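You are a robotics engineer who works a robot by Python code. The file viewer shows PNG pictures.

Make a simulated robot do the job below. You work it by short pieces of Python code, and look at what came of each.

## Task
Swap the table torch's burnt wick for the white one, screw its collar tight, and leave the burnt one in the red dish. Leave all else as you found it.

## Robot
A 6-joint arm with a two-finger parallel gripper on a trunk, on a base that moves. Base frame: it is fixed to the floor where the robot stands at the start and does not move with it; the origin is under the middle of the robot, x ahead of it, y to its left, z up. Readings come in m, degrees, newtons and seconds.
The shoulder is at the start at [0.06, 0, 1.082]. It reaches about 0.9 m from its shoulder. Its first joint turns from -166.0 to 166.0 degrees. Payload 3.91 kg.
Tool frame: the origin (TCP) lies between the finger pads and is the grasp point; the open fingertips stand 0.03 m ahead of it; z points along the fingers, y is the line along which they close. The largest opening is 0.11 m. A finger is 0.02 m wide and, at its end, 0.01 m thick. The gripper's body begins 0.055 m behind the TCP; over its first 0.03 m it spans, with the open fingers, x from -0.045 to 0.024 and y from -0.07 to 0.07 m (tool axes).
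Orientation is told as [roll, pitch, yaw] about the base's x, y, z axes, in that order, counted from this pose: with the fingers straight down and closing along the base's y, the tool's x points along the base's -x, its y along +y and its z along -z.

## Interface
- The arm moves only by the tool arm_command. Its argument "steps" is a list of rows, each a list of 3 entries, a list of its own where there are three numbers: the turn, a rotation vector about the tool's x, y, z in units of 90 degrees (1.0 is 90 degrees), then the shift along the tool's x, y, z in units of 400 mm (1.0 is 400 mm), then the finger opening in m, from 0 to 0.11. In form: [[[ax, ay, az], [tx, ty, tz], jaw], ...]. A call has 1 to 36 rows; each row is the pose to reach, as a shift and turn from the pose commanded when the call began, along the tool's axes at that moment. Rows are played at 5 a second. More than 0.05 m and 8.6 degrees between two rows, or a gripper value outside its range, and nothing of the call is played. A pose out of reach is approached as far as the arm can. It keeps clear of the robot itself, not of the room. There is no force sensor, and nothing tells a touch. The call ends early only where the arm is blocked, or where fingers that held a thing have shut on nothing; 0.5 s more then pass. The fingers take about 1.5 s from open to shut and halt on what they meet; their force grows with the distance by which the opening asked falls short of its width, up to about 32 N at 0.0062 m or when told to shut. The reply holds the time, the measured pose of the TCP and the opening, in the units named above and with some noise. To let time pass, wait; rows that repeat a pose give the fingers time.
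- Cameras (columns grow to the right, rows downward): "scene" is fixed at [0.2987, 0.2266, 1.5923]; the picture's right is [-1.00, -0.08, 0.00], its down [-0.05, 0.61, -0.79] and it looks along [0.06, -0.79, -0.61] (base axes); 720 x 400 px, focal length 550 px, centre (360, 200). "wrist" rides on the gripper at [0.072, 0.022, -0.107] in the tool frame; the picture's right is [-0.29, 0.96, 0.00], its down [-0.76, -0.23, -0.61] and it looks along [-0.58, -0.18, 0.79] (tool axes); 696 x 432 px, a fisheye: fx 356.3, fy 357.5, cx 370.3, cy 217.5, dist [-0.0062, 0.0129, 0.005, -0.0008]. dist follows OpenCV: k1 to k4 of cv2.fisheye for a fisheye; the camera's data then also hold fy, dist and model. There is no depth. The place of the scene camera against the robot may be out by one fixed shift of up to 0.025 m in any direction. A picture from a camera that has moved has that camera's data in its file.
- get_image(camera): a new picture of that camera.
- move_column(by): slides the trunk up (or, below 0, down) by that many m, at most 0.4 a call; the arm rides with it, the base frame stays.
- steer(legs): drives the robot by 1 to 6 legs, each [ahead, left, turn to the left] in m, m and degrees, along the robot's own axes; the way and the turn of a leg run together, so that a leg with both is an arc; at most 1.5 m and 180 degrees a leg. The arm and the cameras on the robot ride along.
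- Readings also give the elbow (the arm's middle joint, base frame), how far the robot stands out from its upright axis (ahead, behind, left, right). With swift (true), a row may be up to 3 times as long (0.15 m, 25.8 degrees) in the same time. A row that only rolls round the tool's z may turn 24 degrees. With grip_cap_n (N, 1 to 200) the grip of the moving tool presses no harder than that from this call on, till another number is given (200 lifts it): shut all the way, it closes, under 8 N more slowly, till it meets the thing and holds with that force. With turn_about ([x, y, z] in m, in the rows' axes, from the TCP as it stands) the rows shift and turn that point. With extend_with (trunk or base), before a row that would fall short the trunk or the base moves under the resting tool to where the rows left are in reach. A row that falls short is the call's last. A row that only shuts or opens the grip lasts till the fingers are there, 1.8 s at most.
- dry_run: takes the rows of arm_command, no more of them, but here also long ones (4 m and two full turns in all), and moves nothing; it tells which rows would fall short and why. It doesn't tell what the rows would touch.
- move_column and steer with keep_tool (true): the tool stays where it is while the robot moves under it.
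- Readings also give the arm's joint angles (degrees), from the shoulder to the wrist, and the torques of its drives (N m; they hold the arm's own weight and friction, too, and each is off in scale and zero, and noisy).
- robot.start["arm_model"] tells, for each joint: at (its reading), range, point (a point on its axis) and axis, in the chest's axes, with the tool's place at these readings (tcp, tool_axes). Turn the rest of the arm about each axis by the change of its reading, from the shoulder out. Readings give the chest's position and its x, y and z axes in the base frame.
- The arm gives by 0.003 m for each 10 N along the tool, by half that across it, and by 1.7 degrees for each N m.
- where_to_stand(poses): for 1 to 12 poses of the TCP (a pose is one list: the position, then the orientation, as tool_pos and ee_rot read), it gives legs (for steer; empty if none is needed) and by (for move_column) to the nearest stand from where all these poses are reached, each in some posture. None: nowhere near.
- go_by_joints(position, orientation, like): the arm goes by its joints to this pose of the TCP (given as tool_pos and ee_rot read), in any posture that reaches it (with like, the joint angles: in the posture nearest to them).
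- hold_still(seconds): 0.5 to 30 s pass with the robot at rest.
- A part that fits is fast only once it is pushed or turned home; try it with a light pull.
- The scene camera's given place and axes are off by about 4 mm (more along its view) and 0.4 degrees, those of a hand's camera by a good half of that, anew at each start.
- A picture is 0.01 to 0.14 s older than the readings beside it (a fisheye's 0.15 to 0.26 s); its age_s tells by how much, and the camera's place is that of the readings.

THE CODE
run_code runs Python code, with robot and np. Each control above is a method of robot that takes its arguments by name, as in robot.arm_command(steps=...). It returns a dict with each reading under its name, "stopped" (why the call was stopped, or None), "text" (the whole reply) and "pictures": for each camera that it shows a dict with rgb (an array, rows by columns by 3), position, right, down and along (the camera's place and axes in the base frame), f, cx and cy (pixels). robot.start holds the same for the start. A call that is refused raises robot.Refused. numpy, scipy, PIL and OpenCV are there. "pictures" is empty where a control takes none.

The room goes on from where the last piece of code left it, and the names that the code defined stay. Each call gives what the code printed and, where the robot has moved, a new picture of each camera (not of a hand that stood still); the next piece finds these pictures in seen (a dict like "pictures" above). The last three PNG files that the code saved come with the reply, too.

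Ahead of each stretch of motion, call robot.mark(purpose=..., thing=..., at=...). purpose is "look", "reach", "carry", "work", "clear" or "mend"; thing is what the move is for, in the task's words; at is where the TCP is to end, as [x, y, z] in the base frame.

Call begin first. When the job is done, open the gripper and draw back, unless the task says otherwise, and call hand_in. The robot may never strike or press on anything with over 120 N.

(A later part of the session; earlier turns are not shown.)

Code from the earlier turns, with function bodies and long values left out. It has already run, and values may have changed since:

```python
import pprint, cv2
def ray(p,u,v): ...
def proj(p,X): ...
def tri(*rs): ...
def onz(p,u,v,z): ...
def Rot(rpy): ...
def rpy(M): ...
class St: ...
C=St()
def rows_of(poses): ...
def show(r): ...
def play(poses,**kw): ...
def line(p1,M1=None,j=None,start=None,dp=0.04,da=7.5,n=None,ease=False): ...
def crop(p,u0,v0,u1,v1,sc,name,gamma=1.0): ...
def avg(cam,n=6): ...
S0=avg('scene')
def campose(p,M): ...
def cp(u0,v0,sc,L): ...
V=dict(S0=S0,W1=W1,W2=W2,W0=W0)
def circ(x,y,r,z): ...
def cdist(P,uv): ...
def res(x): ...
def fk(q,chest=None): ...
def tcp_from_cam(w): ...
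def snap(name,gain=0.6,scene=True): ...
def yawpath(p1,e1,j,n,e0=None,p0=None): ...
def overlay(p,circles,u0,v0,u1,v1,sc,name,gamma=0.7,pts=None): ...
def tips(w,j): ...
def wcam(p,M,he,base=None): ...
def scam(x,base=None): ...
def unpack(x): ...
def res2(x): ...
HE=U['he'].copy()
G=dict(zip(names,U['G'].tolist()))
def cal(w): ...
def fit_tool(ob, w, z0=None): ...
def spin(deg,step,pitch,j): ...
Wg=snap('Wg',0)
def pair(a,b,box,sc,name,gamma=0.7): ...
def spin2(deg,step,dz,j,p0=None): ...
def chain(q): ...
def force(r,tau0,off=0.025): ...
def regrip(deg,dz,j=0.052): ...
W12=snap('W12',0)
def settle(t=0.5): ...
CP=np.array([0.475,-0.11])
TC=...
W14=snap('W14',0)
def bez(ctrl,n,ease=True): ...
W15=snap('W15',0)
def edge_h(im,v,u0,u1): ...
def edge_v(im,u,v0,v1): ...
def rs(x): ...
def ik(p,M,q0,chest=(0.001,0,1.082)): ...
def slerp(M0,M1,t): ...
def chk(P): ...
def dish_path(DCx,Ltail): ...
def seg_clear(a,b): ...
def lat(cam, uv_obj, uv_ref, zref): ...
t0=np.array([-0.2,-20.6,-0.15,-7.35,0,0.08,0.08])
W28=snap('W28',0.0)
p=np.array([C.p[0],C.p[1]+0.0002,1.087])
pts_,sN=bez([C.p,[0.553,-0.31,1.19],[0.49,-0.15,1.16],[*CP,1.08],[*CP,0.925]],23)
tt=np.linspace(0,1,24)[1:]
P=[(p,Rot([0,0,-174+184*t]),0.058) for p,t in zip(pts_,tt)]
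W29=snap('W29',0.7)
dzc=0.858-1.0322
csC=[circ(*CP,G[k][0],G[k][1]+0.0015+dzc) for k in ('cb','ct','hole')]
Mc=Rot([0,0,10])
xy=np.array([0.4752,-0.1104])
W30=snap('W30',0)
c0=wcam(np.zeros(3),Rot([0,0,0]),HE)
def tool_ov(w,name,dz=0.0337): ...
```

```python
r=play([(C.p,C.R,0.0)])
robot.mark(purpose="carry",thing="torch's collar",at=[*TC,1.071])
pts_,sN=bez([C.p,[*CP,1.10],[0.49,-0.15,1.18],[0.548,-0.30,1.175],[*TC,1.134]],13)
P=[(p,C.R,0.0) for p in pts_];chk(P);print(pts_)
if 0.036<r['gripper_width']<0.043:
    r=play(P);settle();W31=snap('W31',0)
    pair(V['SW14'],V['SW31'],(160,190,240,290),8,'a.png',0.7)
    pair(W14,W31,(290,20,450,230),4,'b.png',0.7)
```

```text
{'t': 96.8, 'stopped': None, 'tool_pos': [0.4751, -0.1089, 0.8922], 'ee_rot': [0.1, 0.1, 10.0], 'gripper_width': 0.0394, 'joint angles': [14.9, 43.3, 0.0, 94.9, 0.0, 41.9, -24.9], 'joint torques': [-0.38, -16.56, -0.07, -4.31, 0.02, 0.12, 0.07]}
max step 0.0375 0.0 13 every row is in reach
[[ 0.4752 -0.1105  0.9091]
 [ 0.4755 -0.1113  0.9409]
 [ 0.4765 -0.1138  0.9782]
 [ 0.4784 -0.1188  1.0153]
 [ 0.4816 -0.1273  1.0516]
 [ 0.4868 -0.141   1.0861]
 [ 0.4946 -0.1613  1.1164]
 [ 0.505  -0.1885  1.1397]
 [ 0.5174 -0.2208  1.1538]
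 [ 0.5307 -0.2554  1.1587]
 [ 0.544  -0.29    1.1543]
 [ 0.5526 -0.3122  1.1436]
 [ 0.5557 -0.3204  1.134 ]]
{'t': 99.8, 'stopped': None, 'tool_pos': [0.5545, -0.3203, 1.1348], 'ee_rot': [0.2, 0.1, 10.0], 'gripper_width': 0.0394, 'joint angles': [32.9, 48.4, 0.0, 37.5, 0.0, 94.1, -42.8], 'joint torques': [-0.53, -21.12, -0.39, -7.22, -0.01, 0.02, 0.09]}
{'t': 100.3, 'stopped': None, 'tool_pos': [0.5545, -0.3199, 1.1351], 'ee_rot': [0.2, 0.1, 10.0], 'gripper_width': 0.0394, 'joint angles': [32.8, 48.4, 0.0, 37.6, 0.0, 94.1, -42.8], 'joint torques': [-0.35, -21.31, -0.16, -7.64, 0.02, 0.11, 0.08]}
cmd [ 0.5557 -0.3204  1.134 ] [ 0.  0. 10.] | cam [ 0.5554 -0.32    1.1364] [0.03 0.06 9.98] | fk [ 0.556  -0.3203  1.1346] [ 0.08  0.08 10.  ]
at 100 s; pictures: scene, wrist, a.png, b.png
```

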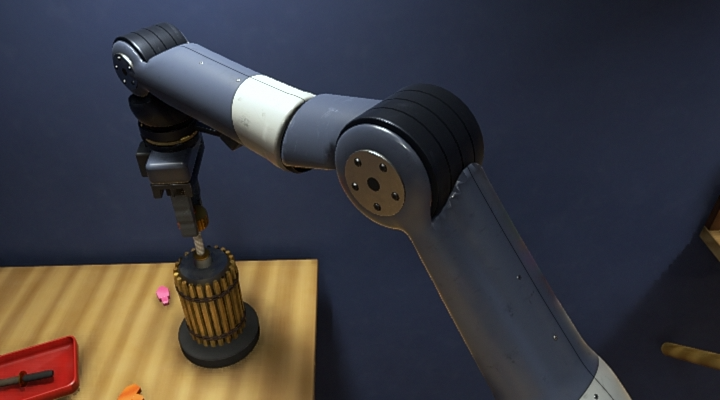

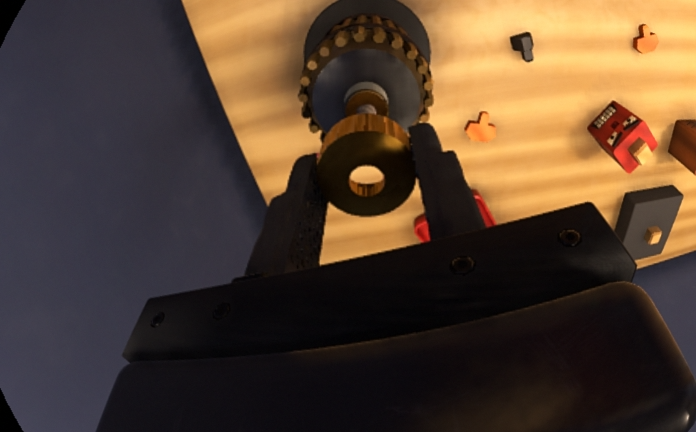

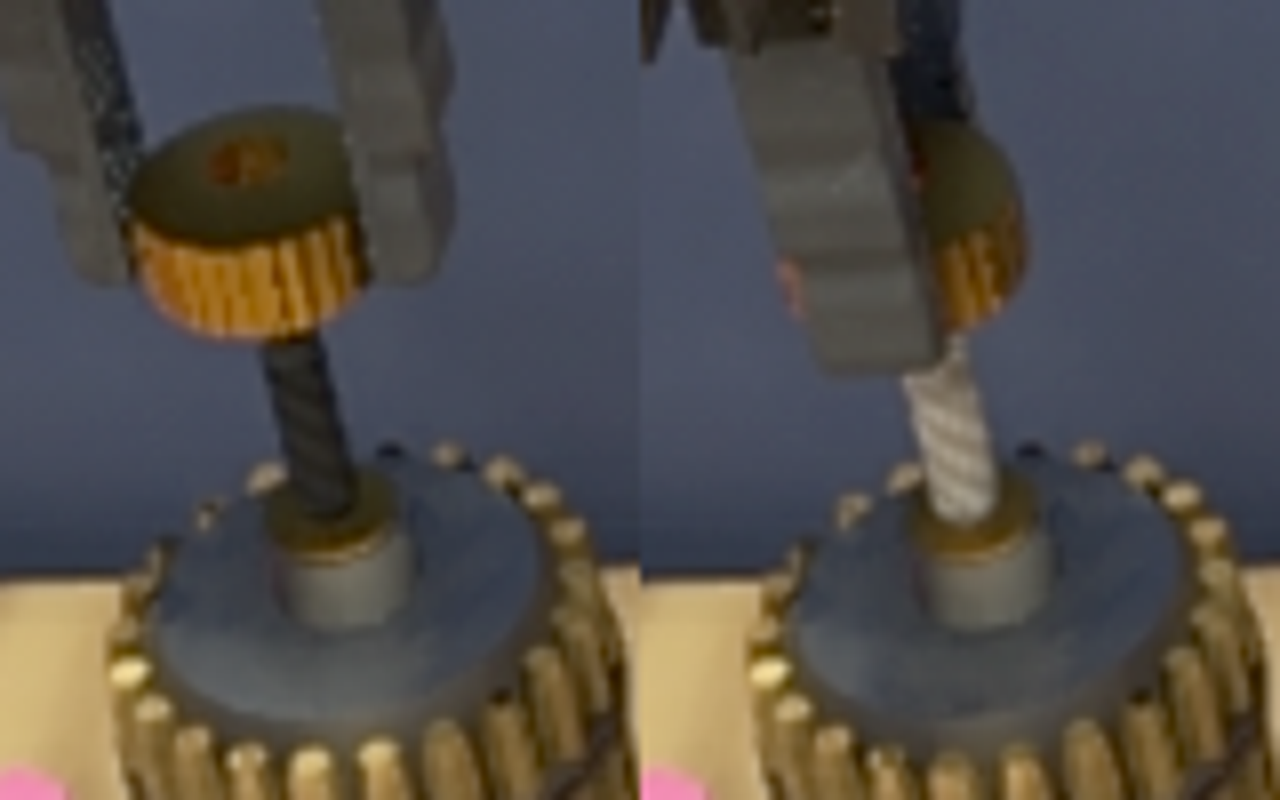

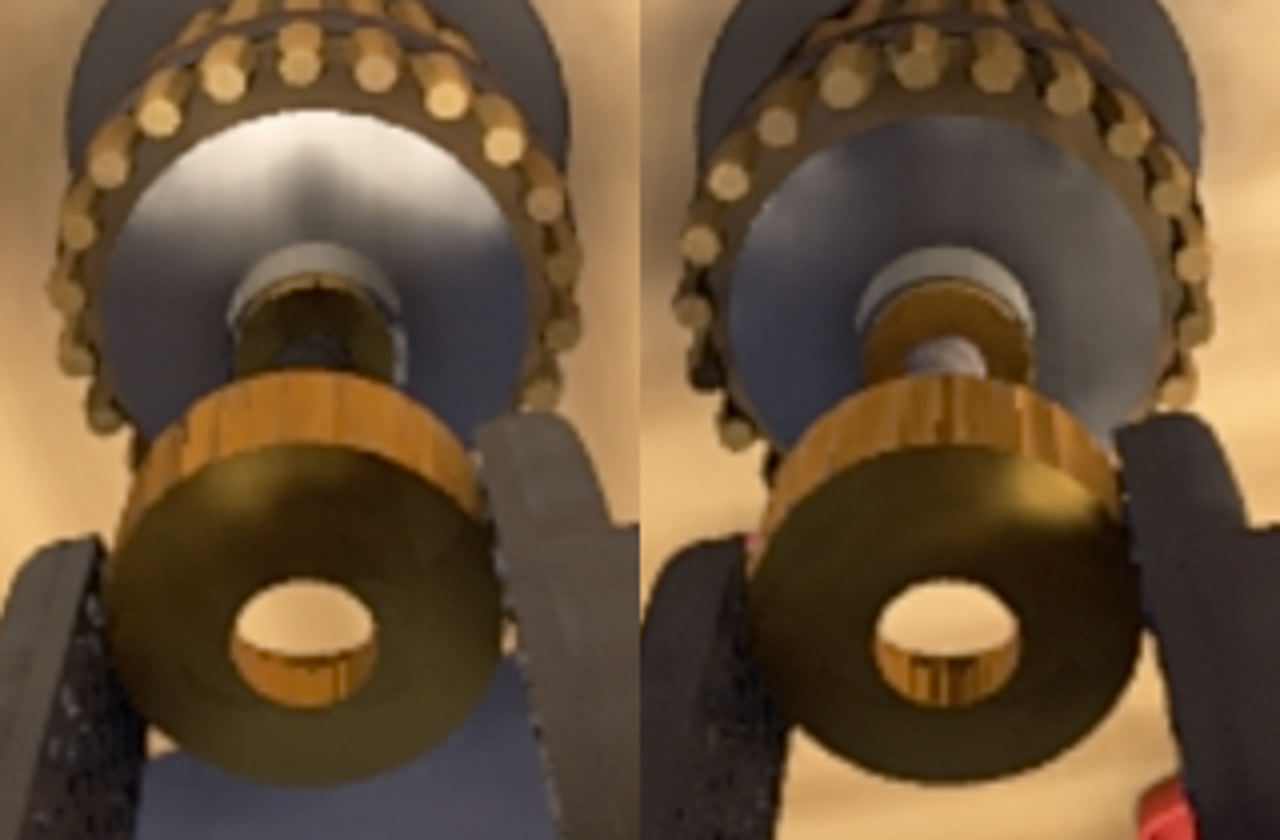

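```python
ob=[('bam',cp(290-160,20,4,[(917,68),(993,72),(1067,97),(1127,140),(1169,198),(1192,262),(842,88),(776,126),(727,180),(698,246)])),
    ('can',cp(290-160,20,4,[(728,305),(1162,320),(945,113),(790,172)]))]
W31['tcp_']=W31['tcp'].copy();W31['tcp']=W31['tcp']-[0,0,0.0015]
o=fit_tool(ob,W31)
t0=np.array([-0.2,-20.9,-0.15,-7.45,0,0.08,0.08])
xy=C.p[:2]+np.clip(o[:2],-0.002,0.002)*0.85
r=play([(np.array([*xy,z]),C.R,0.0) for z in (1.126,1.116,1.110)]);F=force(r,t0);print(F.round(1))
if F[2]<4:
    r=play([(np.array([*xy,z]),C.R,0.0) for z in (1.107,1.104,1.101)]);F=force(r,t0);print(F.round(1))
settle();W32=snap('W32',0)
crop(V['SW32'],160,190,240,290,9,'a.png',0.7)
crop(W32,280,30,460,240,5,'b.png',0.7)
```

```text
[-0.0005 -0.0007  1.134 ] 0.4517560550276352
{'t': 101.2, 'stopped': None, 'tool_pos': [0.5566, -0.3201, 1.1106], 'ee_rot': [0.2, 0.1, 10.0], 'gripper_width': 0.0394, 'joint angles': [32.8, 48.7, 0.0, 41.0, 0.0, 90.4, -42.8], 'joint torques': [-0.4, -21.14, -0.13, -7.65, -0.06, 0.06, 0.14]}
[ 0.   0.2 -0.5]
{'t': 102.1, 'stopped': None, 'tool_pos': [0.5561, -0.3198, 1.1012], 'ee_rot': [0.2, 0.1, 10.0], 'gripper_width': 0.0394, 'joint angles': [32.8, 48.9, 0.0, 42.3, 0.0, 88.9, -42.8], 'joint torques': [-0.26, -21.15, -0.21, -7.37, 0.02, 0.08, 0.04]}
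[-0.  -0.1 -0. ]
{'t': 102.6, 'stopped': None, 'tool_pos': [0.5561, -0.3199, 1.1015], 'ee_rot': [0.2, 0.1, 10.0], 'gripper_width': 0.0394, 'joint angles': [32.8, 48.9, 0.0, 42.3, 0.0, 88.9, -42.8], 'joint torques': [-0.22, -21.06, -0.18, -7.86, 0.02, 0.1, 0.06]}
cmd [ 0.5553 -0.321   1.101 ] [ 0.  0. 10.] | cam [ 0.5558 -0.3197  1.102 ] [0.07 0.12 9.95] | fk [ 0.5562 -0.3204  1.1019] [ 0.08  0.08 10.  ]
at 103 s; pictures: scene, wrist, a.png, b.png
```

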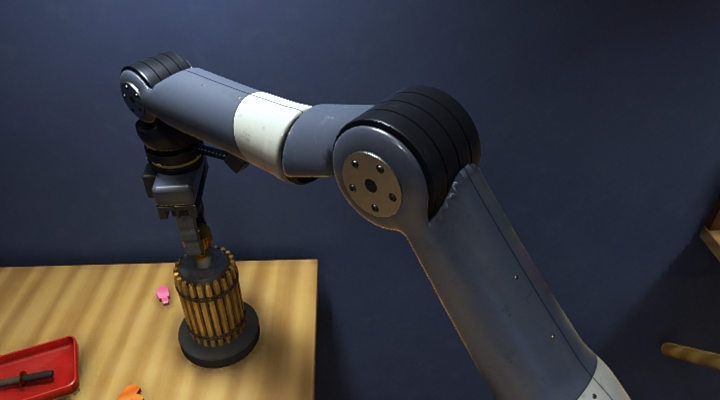

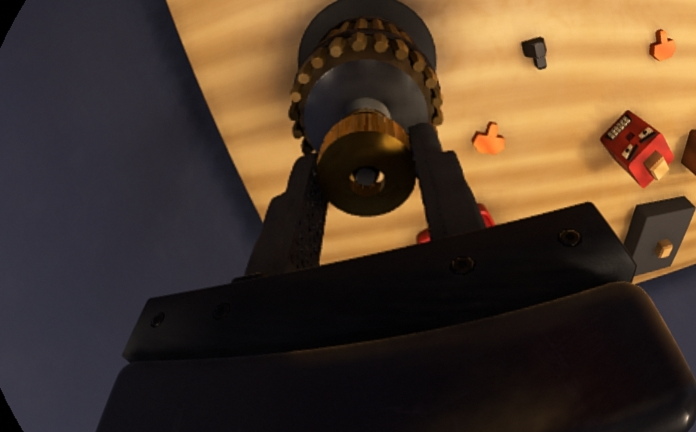

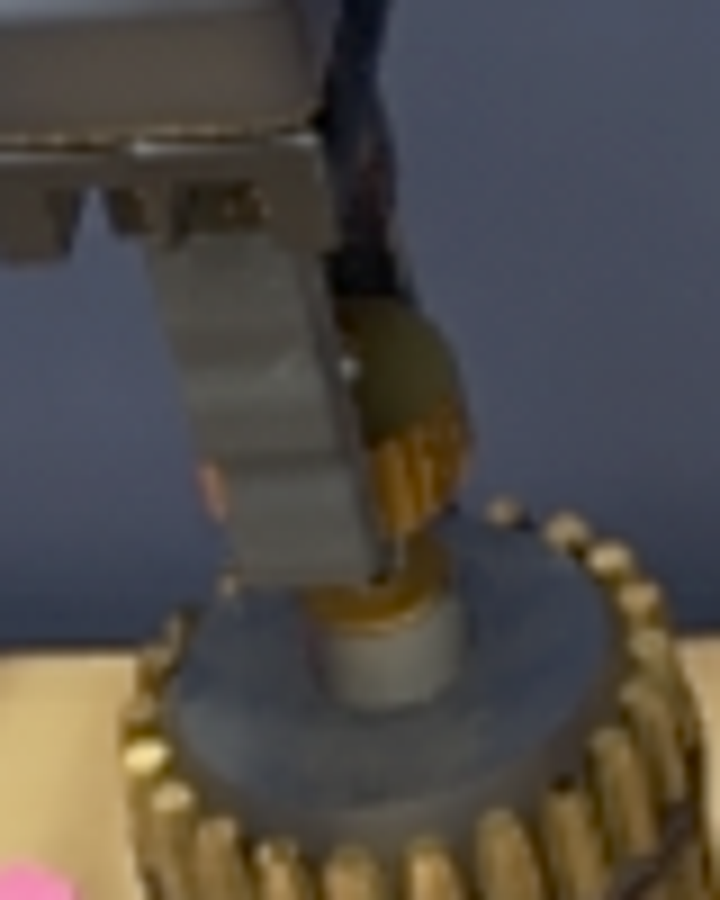

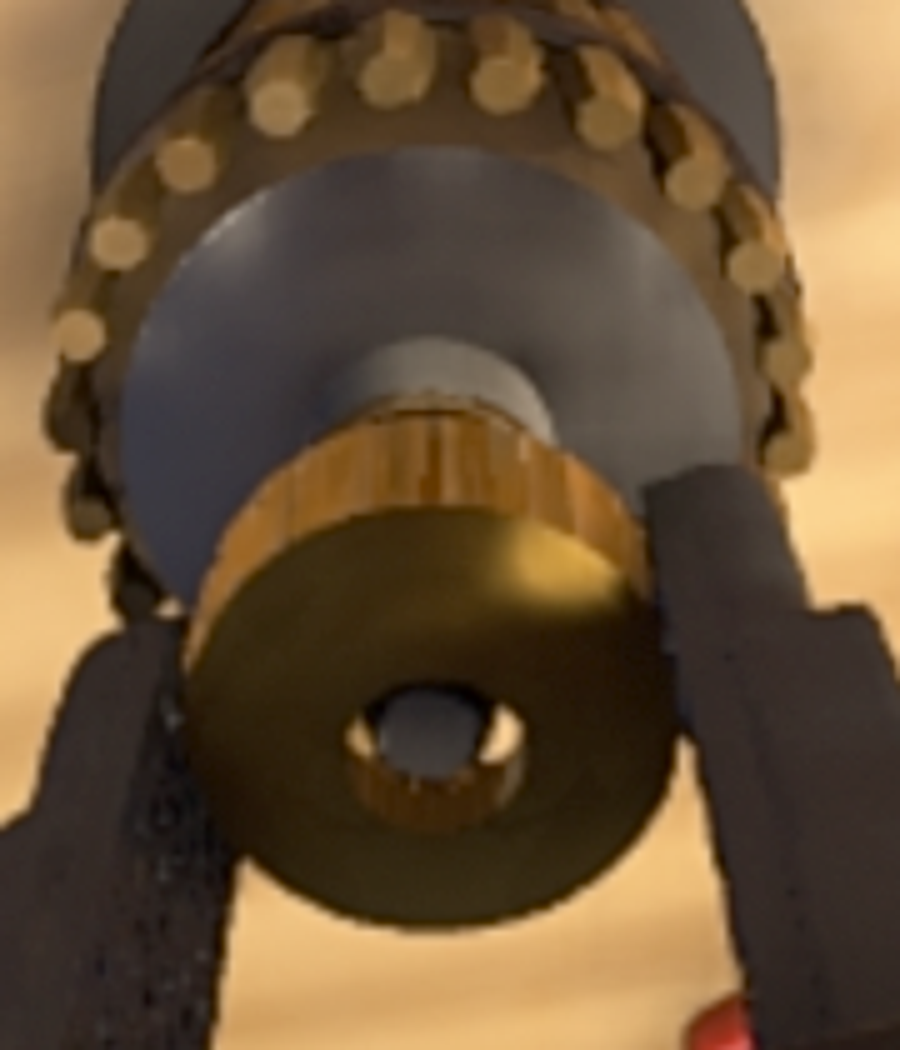

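```python
xy=C.p[:2]+[-0.0001,-0.0004]
for zs in ((1.095,1.088,1.082,1.078,1.075),(1.0725,1.0705),(1.069,),(1.068,)):
    r=play([(np.array([*xy,z]),C.R,0.0) for z in zs]);F=force(r,t0);print(zs[-1],F.round(1))
    if F[2]>3.0: break
W33=snap('W33',0)
pair(V['SW12'],V['SW33'],(160,200,250,300),7,'a.png',0.7)
pair(W12,W33,(260,0,480,260),3,'b.png',0.6)
```

```text
{'t': 103.9, 'stopped': None, 'tool_pos': [0.5576, -0.3203, 1.0767], 'ee_rot': [0.2, 0.1, 10.0], 'gripper_width': 0.0394, 'joint angles': [32.9, 49.8, 0.0, 45.2, 0.0, 85.1, -42.9], 'joint torques': [-0.39, -20.89, -0.41, -7.4, 0.0, 0.04, 0.05]}
1.075 [-0.2  0.1  0.2]
{'t': 104.8, 'stopped': None, 'tool_pos': [0.557, -0.3198, 1.0703], 'ee_rot': [0.2, 0.1, 10.0], 'gripper_width': 0.0394, 'joint angles': [32.9, 49.8, 0.0, 46.0, 0.0, 84.3, -42.9], 'joint torques': [0.3, -21.6, 0.13, -7.61, 0.1, -0.25, 0.03]}
1.0705 [-1.3  0.5  0.1]
{'t': 105.2, 'stopped': None, 'tool_pos': [0.5569, -0.3198, 1.0703], 'ee_rot': [0.2, 0.1, 10.0], 'gripper_width': 0.0394, 'joint angles': [32.9, 49.8, 0.0, 46.0, 0.0, 84.3, -42.9], 'joint torques': [0.64, -19.23, -0.3, -6.89, -0.15, -0.12, 0.05]}
1.069 [-0.3  1.1  2.6]
{'t': 105.5, 'stopped': None, 'tool_pos': [0.557, -0.3199, 1.0703], 'ee_rot': [0.2, 0.1, 10.0], 'gripper_width': 0.0394, 'joint angles': [32.9, 50.0, 0.0, 45.8, 0.0, 84.4, -42.9], 'joint torques': [-0.77, -18.29, -0.18, -6.72, -0.12, -0.6, 0.14]}
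1.068 [-2.3  1.9  4.7]
cmd [ 0.5552 -0.3214  1.068 ] [ 0.  0. 10.] | cam [ 0.5555 -0.3211  1.0718] [0.09 0.12 9.95] | fk [ 0.5559 -0.3213  1.0703] [ 0.14  0.16 10.  ]
at 106 s; pictures: scene, wrist, a.png, b.png
```

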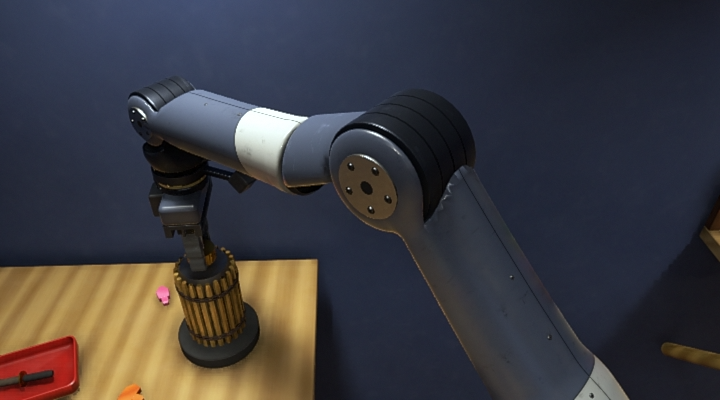

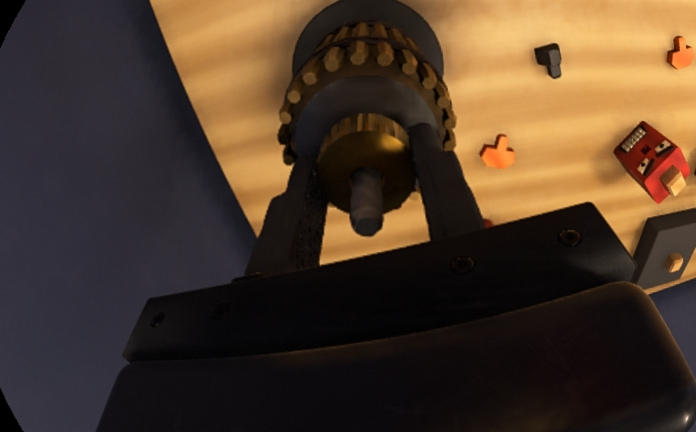

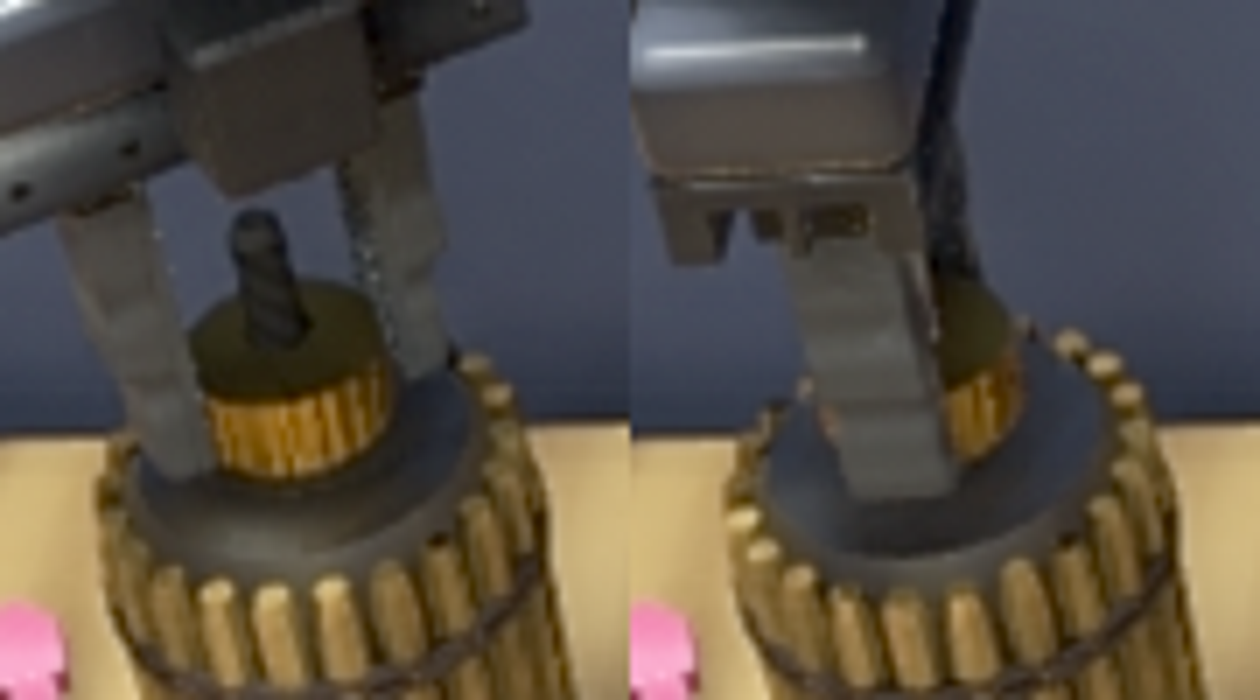

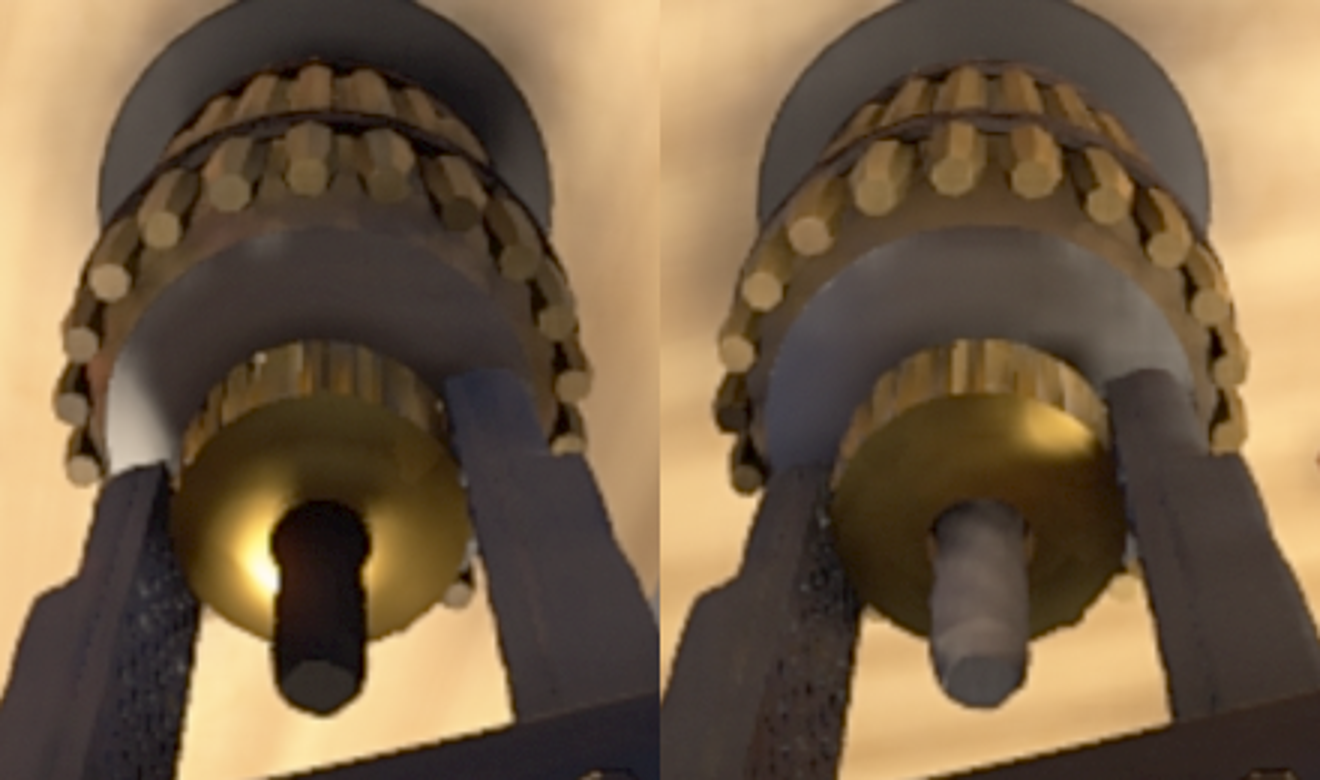

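```python
robot.mark(purpose="work",thing="torch's collar",at=[*TC,1.064])
p0=C.p+[-0.0003,0.0004,0]
r=play(spin2(-205,17.1,-0.0012,0.0,p0));print(force(r,t0).round(1))
settle();print(force(C.last,t0).round(1));W34=snap('W34',0)
pair(V['SW12'],V['SW34'],(160,200,250,300),7,'a.png',0.7)
pair(W33,W34,(260,0,480,260),3,'b.png',0.6)
```

```text
{'t': 108.4, 'stopped': None, 'tool_pos': [0.5551, -0.32, 1.07], 'ee_rot': [0.1, -0.1, 165.1], 'gripper_width': 0.0394, 'joint angles': [32.9, 49.7, 0.0, 46.4, -0.2, 83.8, 162.0], 'joint torques': [-1.15, -18.82, -0.02, -6.39, 0.31, -0.16, 0.12]}
[-1.6 -0.6  3.9]
{'t': 108.9, 'stopped': None, 'tool_pos': [0.5551, -0.32, 1.07], 'ee_rot': [0.1, -0.1, 165.1], 'gripper_width': 0.0394, 'joint angles': [32.8, 49.7, 0.0, 46.4, -0.2, 83.8, 162.1], 'joint torques': [-1.05, -18.83, -0.2, -6.5, 0.33, -0.15, 0.1]}
[-1.6 -0.7  3.7]
cmd [ 0.5549 -0.321   1.0668] [  0.   0. 165.] | cam [ 0.5544 -0.3202  1.071 ] [  0.23  -0.01 165.11] | fk [ 0.5556 -0.3209  1.0698] [  0.22   0.02 165.12]
at 109 s; pictures: scene, wrist, a.png, b.png
```

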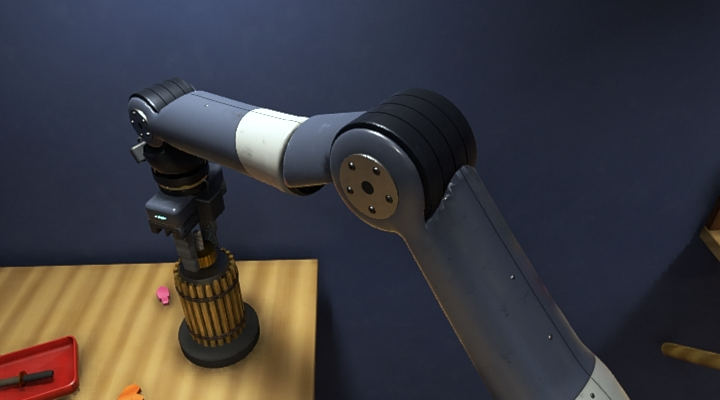

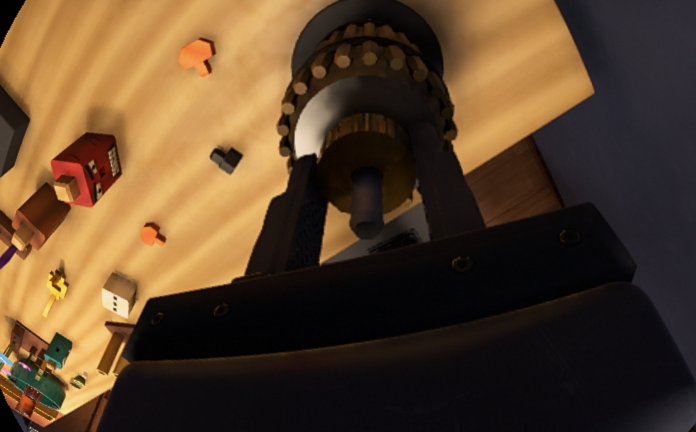

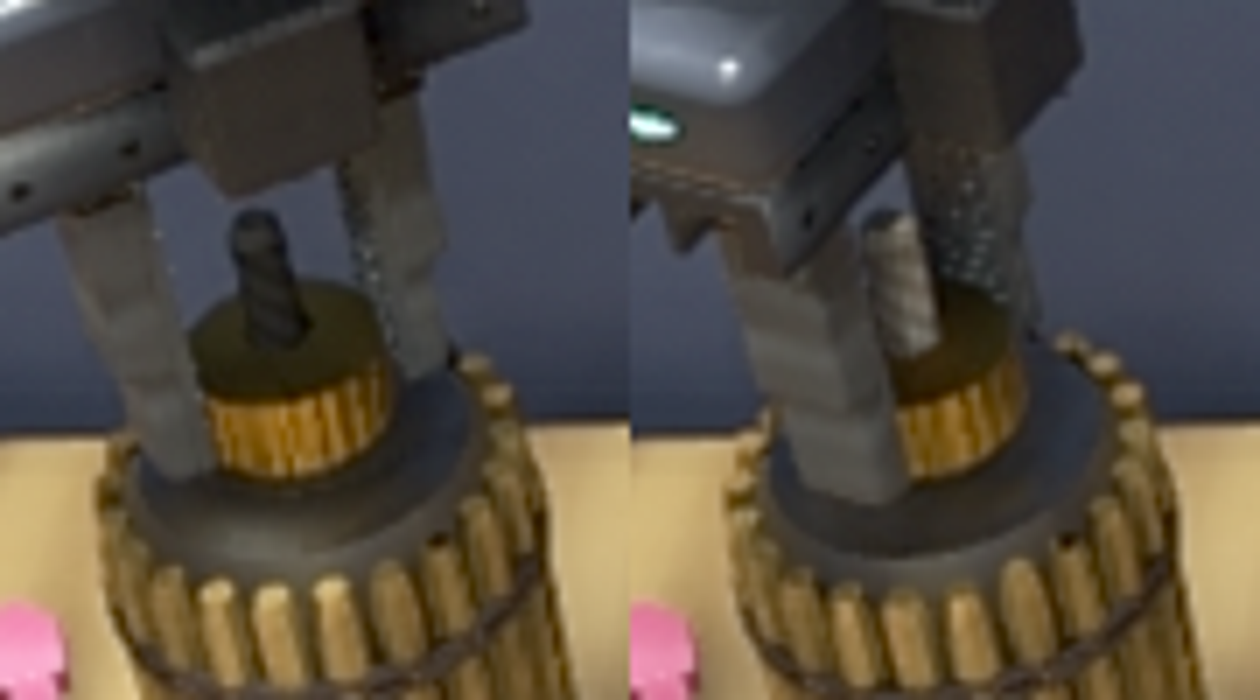

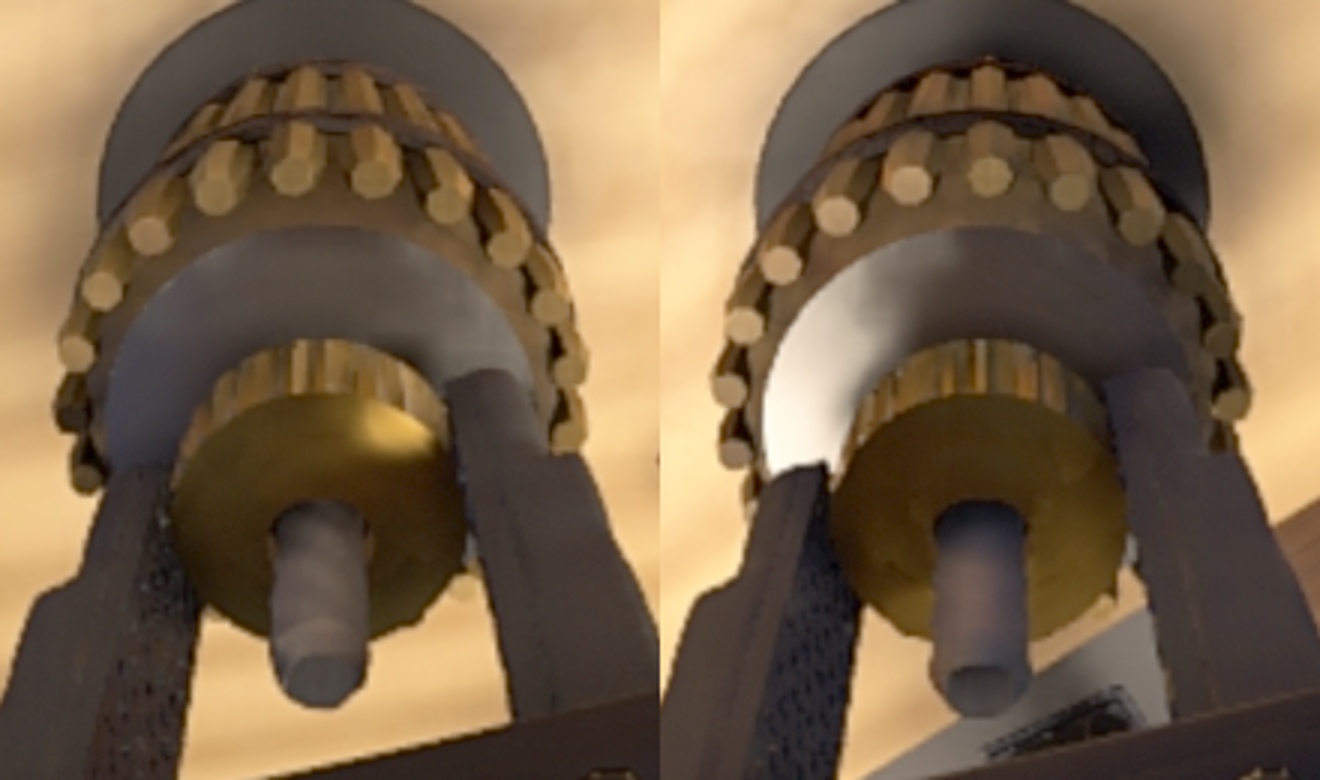

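```python
tot=205
r=regrip(327,0.0012);print(force(r,t0).round(1))
r=play(spin2(-327,22,-0.0018-0.0003,0.0));tot+=327;print(tot,force(r,t0).round(1))
W35=snap('W35',0)
if abs(r['joint torques'][6]-0.08)<0.15 and force(r,t0)[2]<6:
    r=regrip(327,0.0003);print(force(r,t0).round(1))
    r=play(spin2(-327,22,-0.0018-0.0003,0.0));tot+=327;print(tot,force(r,t0).round(1))
settle();W36=snap('W36',0)
pair(V['SW5'],V['SW36'],(160,210,270,375),6,'a.png')
pair(Wg,W36,(260,0,480,260),3,'b.png',0.6)
```

```text
{'t': 113.4, 'stopped': None, 'tool_pos': [0.5564, -0.322, 1.0685], 'ee_rot': [-0.3, 0.2, 132.4], 'gripper_width': 0.0398, 'joint angles': [33.0, 49.6, 0.0, 46.6, 0.1, 83.5, -165.3], 'joint torques': [-0.76, -21.15, -0.19, -6.95, 0.26, 0.29, 0.09]}
[ 0.2 -1.5  0.3]
{'t': 116.9, 'stopped': None, 'tool_pos': [0.5565, -0.3212, 1.0664], 'ee_rot': [-0.2, 0.0, 165.2], 'gripper_width': 0.0398, 'joint angles': [32.9, 49.8, 0.0, 46.6, 0.2, 83.5, 161.8], 'joint torques': [-0.69, -19.45, -0.11, -6.25, 0.18, 0.42, 0.03]}
532 [ 0.8 -1.5  2.3]
cmd [ 0.5549 -0.321   1.0659] [  0.   0. 165.] | cam [ 0.5549 -0.3197  1.0675] [ -0.18   0.12 165.22] | fk [ 0.5563 -0.3208  1.0676] [ -0.16   0.14 165.28]
{'t': 121.4, 'stopped': None, 'tool_pos': [0.5561, -0.321, 1.0666], 'ee_rot': [0.0, -0.1, 132.3], 'gripper_width': 0.04, 'joint angles': [32.9, 49.9, 0.0, 46.5, 0.0, 83.6, -165.2], 'joint torques': [-1.54, -19.89, 0.09, -6.88, 0.58, -0.23, 0.02]}
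[-2.4 -1.4  2.5]
{'t': 124.8, 'stopped': None, 'tool_pos': [0.5564, -0.3206, 1.0656], 'ee_rot': [0.1, 0.0, 165.0], 'gripper_width': 0.04, 'joint angles': [32.9, 50.0, 0.0, 46.7, 0.0, 83.3, 162.1], 'joint torques': [-1.87, -18.31, -0.04, -5.96, 0.58, -0.02, 0.15]}
859 [-1.7 -1.9  4.7]
{'t': 125.3, 'stopped': None, 'tool_pos': [0.5564, -0.3206, 1.0656], 'ee_rot': [0.1, 0.0, 165.0], 'gripper_width': 0.04, 'joint angles': [32.9, 50.0, 0.0, 46.7, 0.0, 83.3, 162.1], 'joint torques': [-2.0, -18.37, -0.12, -6.0, 0.54, -0.04, 0.1]}
cmd [ 0.5549 -0.321   1.0641] [  0.   0. 165.] | cam [ 0.5545 -0.3199  1.0658] [  0.     0.02 165.03] | fk [ 0.5556 -0.3215  1.065 ] [ -0.    -0.01 165.  ]
at 125 s; pictures: scene, wrist, a.png, b.png
```

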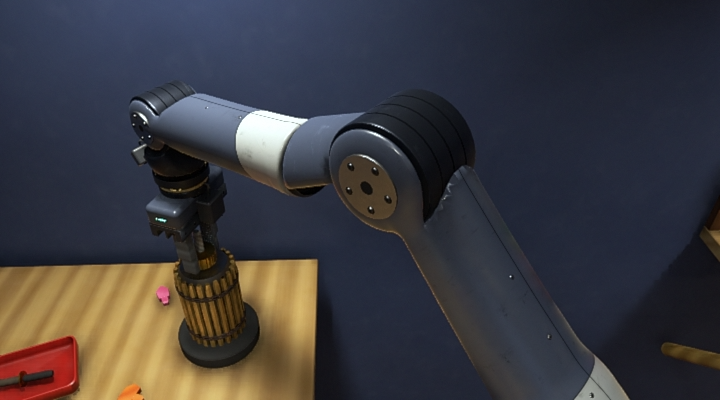

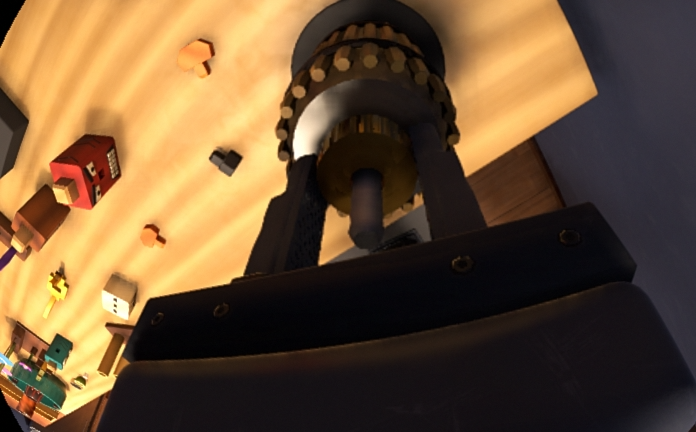

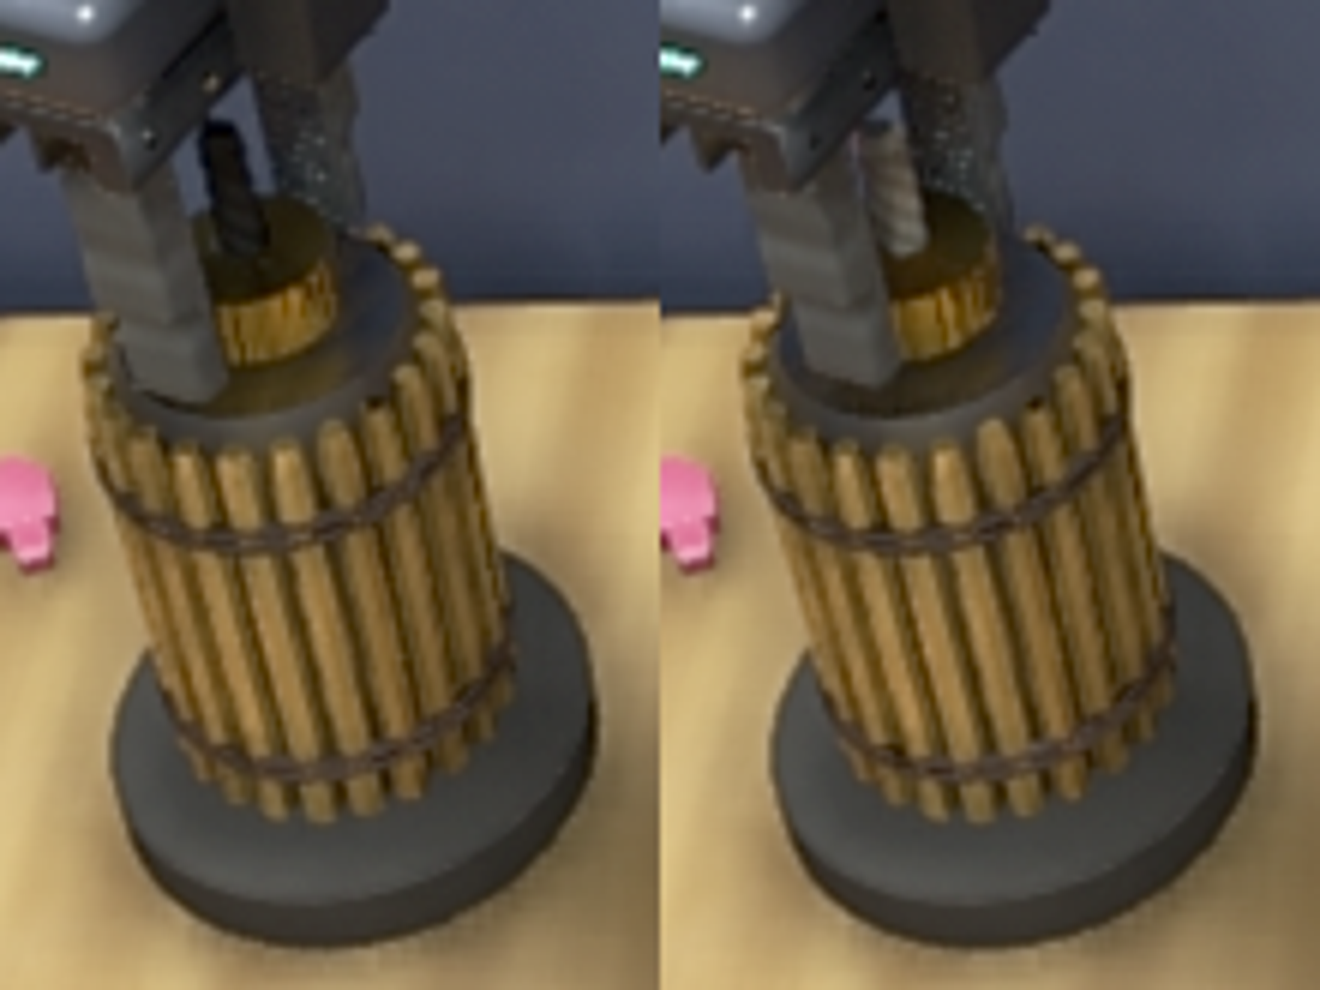

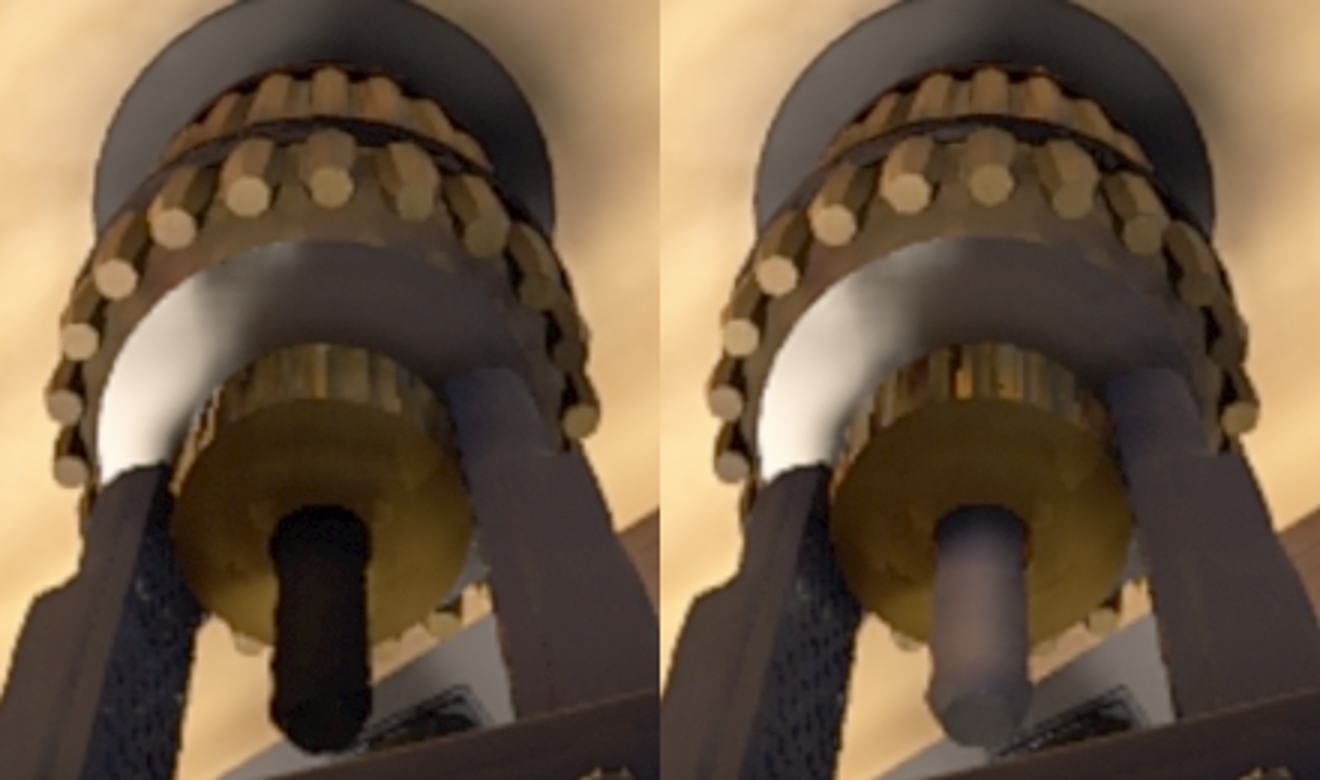

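```python
def rods(p):
    g=p['rgb'][305:338,196:236].astype(float).mean(2);g=g-cv2.GaussianBlur(g,(0,0),3);return g/np.linalg.norm(g)
def rodshift(p):
    a=rods(V['SW36']);b=rods(p);gx=np.gradient(a,axis=1);return round(float((a*b).sum()),3),round(float(-((b-a)*gx).sum()/(gx*gx).sum()),2)
print(rodshift(S0))
r=regrip(327,0.0008);print(force(r,t0).round(1))
r=play(spin2(-115,20,-0.0007-0.0006,0.0));tot+=115;print(tot,force(r,t0).round(1))
used=115
while used<=312 and abs(r['joint torques'][6]-0.08)<0.15:
    r=play(spin2(-14,14,-0.00008,0.0));tot+=14;used+=14
    sh=rodshift(avg('scene',2));print(tot,r['joint torques'][6],sh)
    if sh[0]<0.8: break
W37=snap('W37',0)
pair(V['SW5'],V['SW37'],(160,210,270,375),6,'a.png')
pair(Wg,W37,(260,0,480,260),3,'b.png',0.6)
```

```text
(0.978, 0.08)
{'t': 130.0, 'stopped': None, 'tool_pos': [0.5559, -0.3201, 1.0665], 'ee_rot': [0.0, 0.1, 132.3], 'gripper_width': 0.04, 'joint angles': [32.9, 49.8, 0.0, 46.8, -0.1, 83.2, -165.0], 'joint torques': [-0.56, -19.54, -0.08, -6.07, 0.27, 0.33, 0.04]}
[ 0.3 -1.6  2.8]
{'t': 131.7, 'stopped': None, 'tool_pos': [0.5557, -0.3211, 1.0652], 'ee_rot': [0.1, 0.2, 17.0], 'gripper_width': 0.04, 'joint angles': [32.9, 50.0, 0.0, 46.5, -0.1, 83.5, -49.9], 'joint torques': [-0.79, -19.58, -0.2, -6.75, 0.24, -0.39, 0.13]}
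974 [-2.2  0.2  3.4]
{'t': 132.2, 'stopped': None, 'tool_pos': [0.5556, -0.321, 1.0651], 'ee_rot': [0.0, -0.1, 2.9], 'gripper_width': 0.04, 'joint angles': [32.9, 49.8, 0.0, 46.9, 0.0, 83.2, -35.9], 'joint torques': [-0.83, -19.57, 0.05, -6.46, 0.17, 0.51, 0.05]}
988 0.05 (0.994, -0.0)
{'t': 132.8, 'stopped': None, 'tool_pos': [0.5557, -0.3209, 1.065], 'ee_rot': [0.0, 0.0, -11.0], 'gripper_width': 0.04, 'joint angles': [32.9, 49.9, 0.0, 46.8, 0.0, 83.2, -22.0], 'joint torques': [-0.74, -19.15, -0.33, -7.63, 0.08, -0.33, 0.12]}
1002 0.12 (0.997, -0.01)
{'t': 133.4, 'stopped': None, 'tool_pos': [0.5557, -0.3208, 1.065], 'ee_rot': [0.0, 0.0, -25.0], 'gripper_width': 0.04, 'joint angles': [32.9, 49.9, 0.0, 46.9, 0.0, 83.2, -7.9], 'joint torques': [-1.84, -18.98, -0.06, -7.13, 0.52, 0.08, 0.13]}
1016 0.13 (0.996, -0.0)
{'t': 133.9, 'stopped': None, 'tool_pos': [0.5557, -0.3208, 1.0649], 'ee_rot': [0.0, -0.1, -39.0], 'gripper_width': 0.04, 'joint angles': [32.9, 49.8, 0.0, 47.0, 0.0, 83.1, 6.1], 'joint torques': [-1.28, -18.86, -0.06, -5.2, 0.3, 0.25, 0.13]}
1030 0.13 (0.996, -0.01)
{'t': 134.5, 'stopped': None, 'tool_pos': [0.5558, -0.3207, 1.0648], 'ee_rot': [0.0, 0.0, -52.8], 'gripper_width': 0.04, 'joint angles': [32.9, 49.9, 0.0, 46.8, 0.0, 83.2, 20.0], 'joint torques': [-0.94, -18.37, -0.09, -6.52, 0.18, -0.4, 0.07]}
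1044 0.07 (0.989, -0.01)
{'t': 135.0, 'stopped': None, 'tool_pos': [0.5559, -0.3206, 1.0647], 'ee_rot': [0.0, -0.1, -67.1], 'gripper_width': 0.04, 'joint angles': [32.8, 49.9, 0.0, 46.8, 0.0, 83.2, 34.1], 'joint torques': [-1.75, -18.33, -0.23, -6.16, 0.51, -0.03, 0.08]}
1058 0.08 (0.993, -0.02)
{'t': 135.5, 'stopped': None, 'tool_pos': [0.556, -0.3206, 1.0647], 'ee_rot': [-0.1, -0.1, -81.0], 'gripper_width': 0.04, 'joint angles': [32.8, 49.9, 0.0, 46.8, 0.0, 83.2, 48.2], 'joint torques': [-1.91, -18.17, -0.23, -6.02, 0.64, -0.1, 0.1]}
1072 0.1 (0.994, -0.01)
{'t': 136.2, 'stopped': None, 'tool_pos': [0.5563, -0.3203, 1.0653], 'ee_rot': [0.0, -0.1, -94.7], 'gripper_width': 0.04, 'joint angles': [32.8, 49.9, 0.0, 46.8, -0.1, 83.2, 61.9], 'joint torques': [-1.16, -18.84, -0.02, -5.37, 0.59, 0.21, 0.27]}
1086 0.27 (0.992, -0.02)
cmd [ 0.5549 -0.321   1.063 ] [  0.   0. -95.] | cam [ 0.5552 -0.3201  1.0656] [  0.04  -0.1  -94.86] | fk [ 0.5558 -0.3208  1.0654] [  0.03  -0.13 -94.69]
at 136 s; pictures: scene, wrist, a.png, b.png
```

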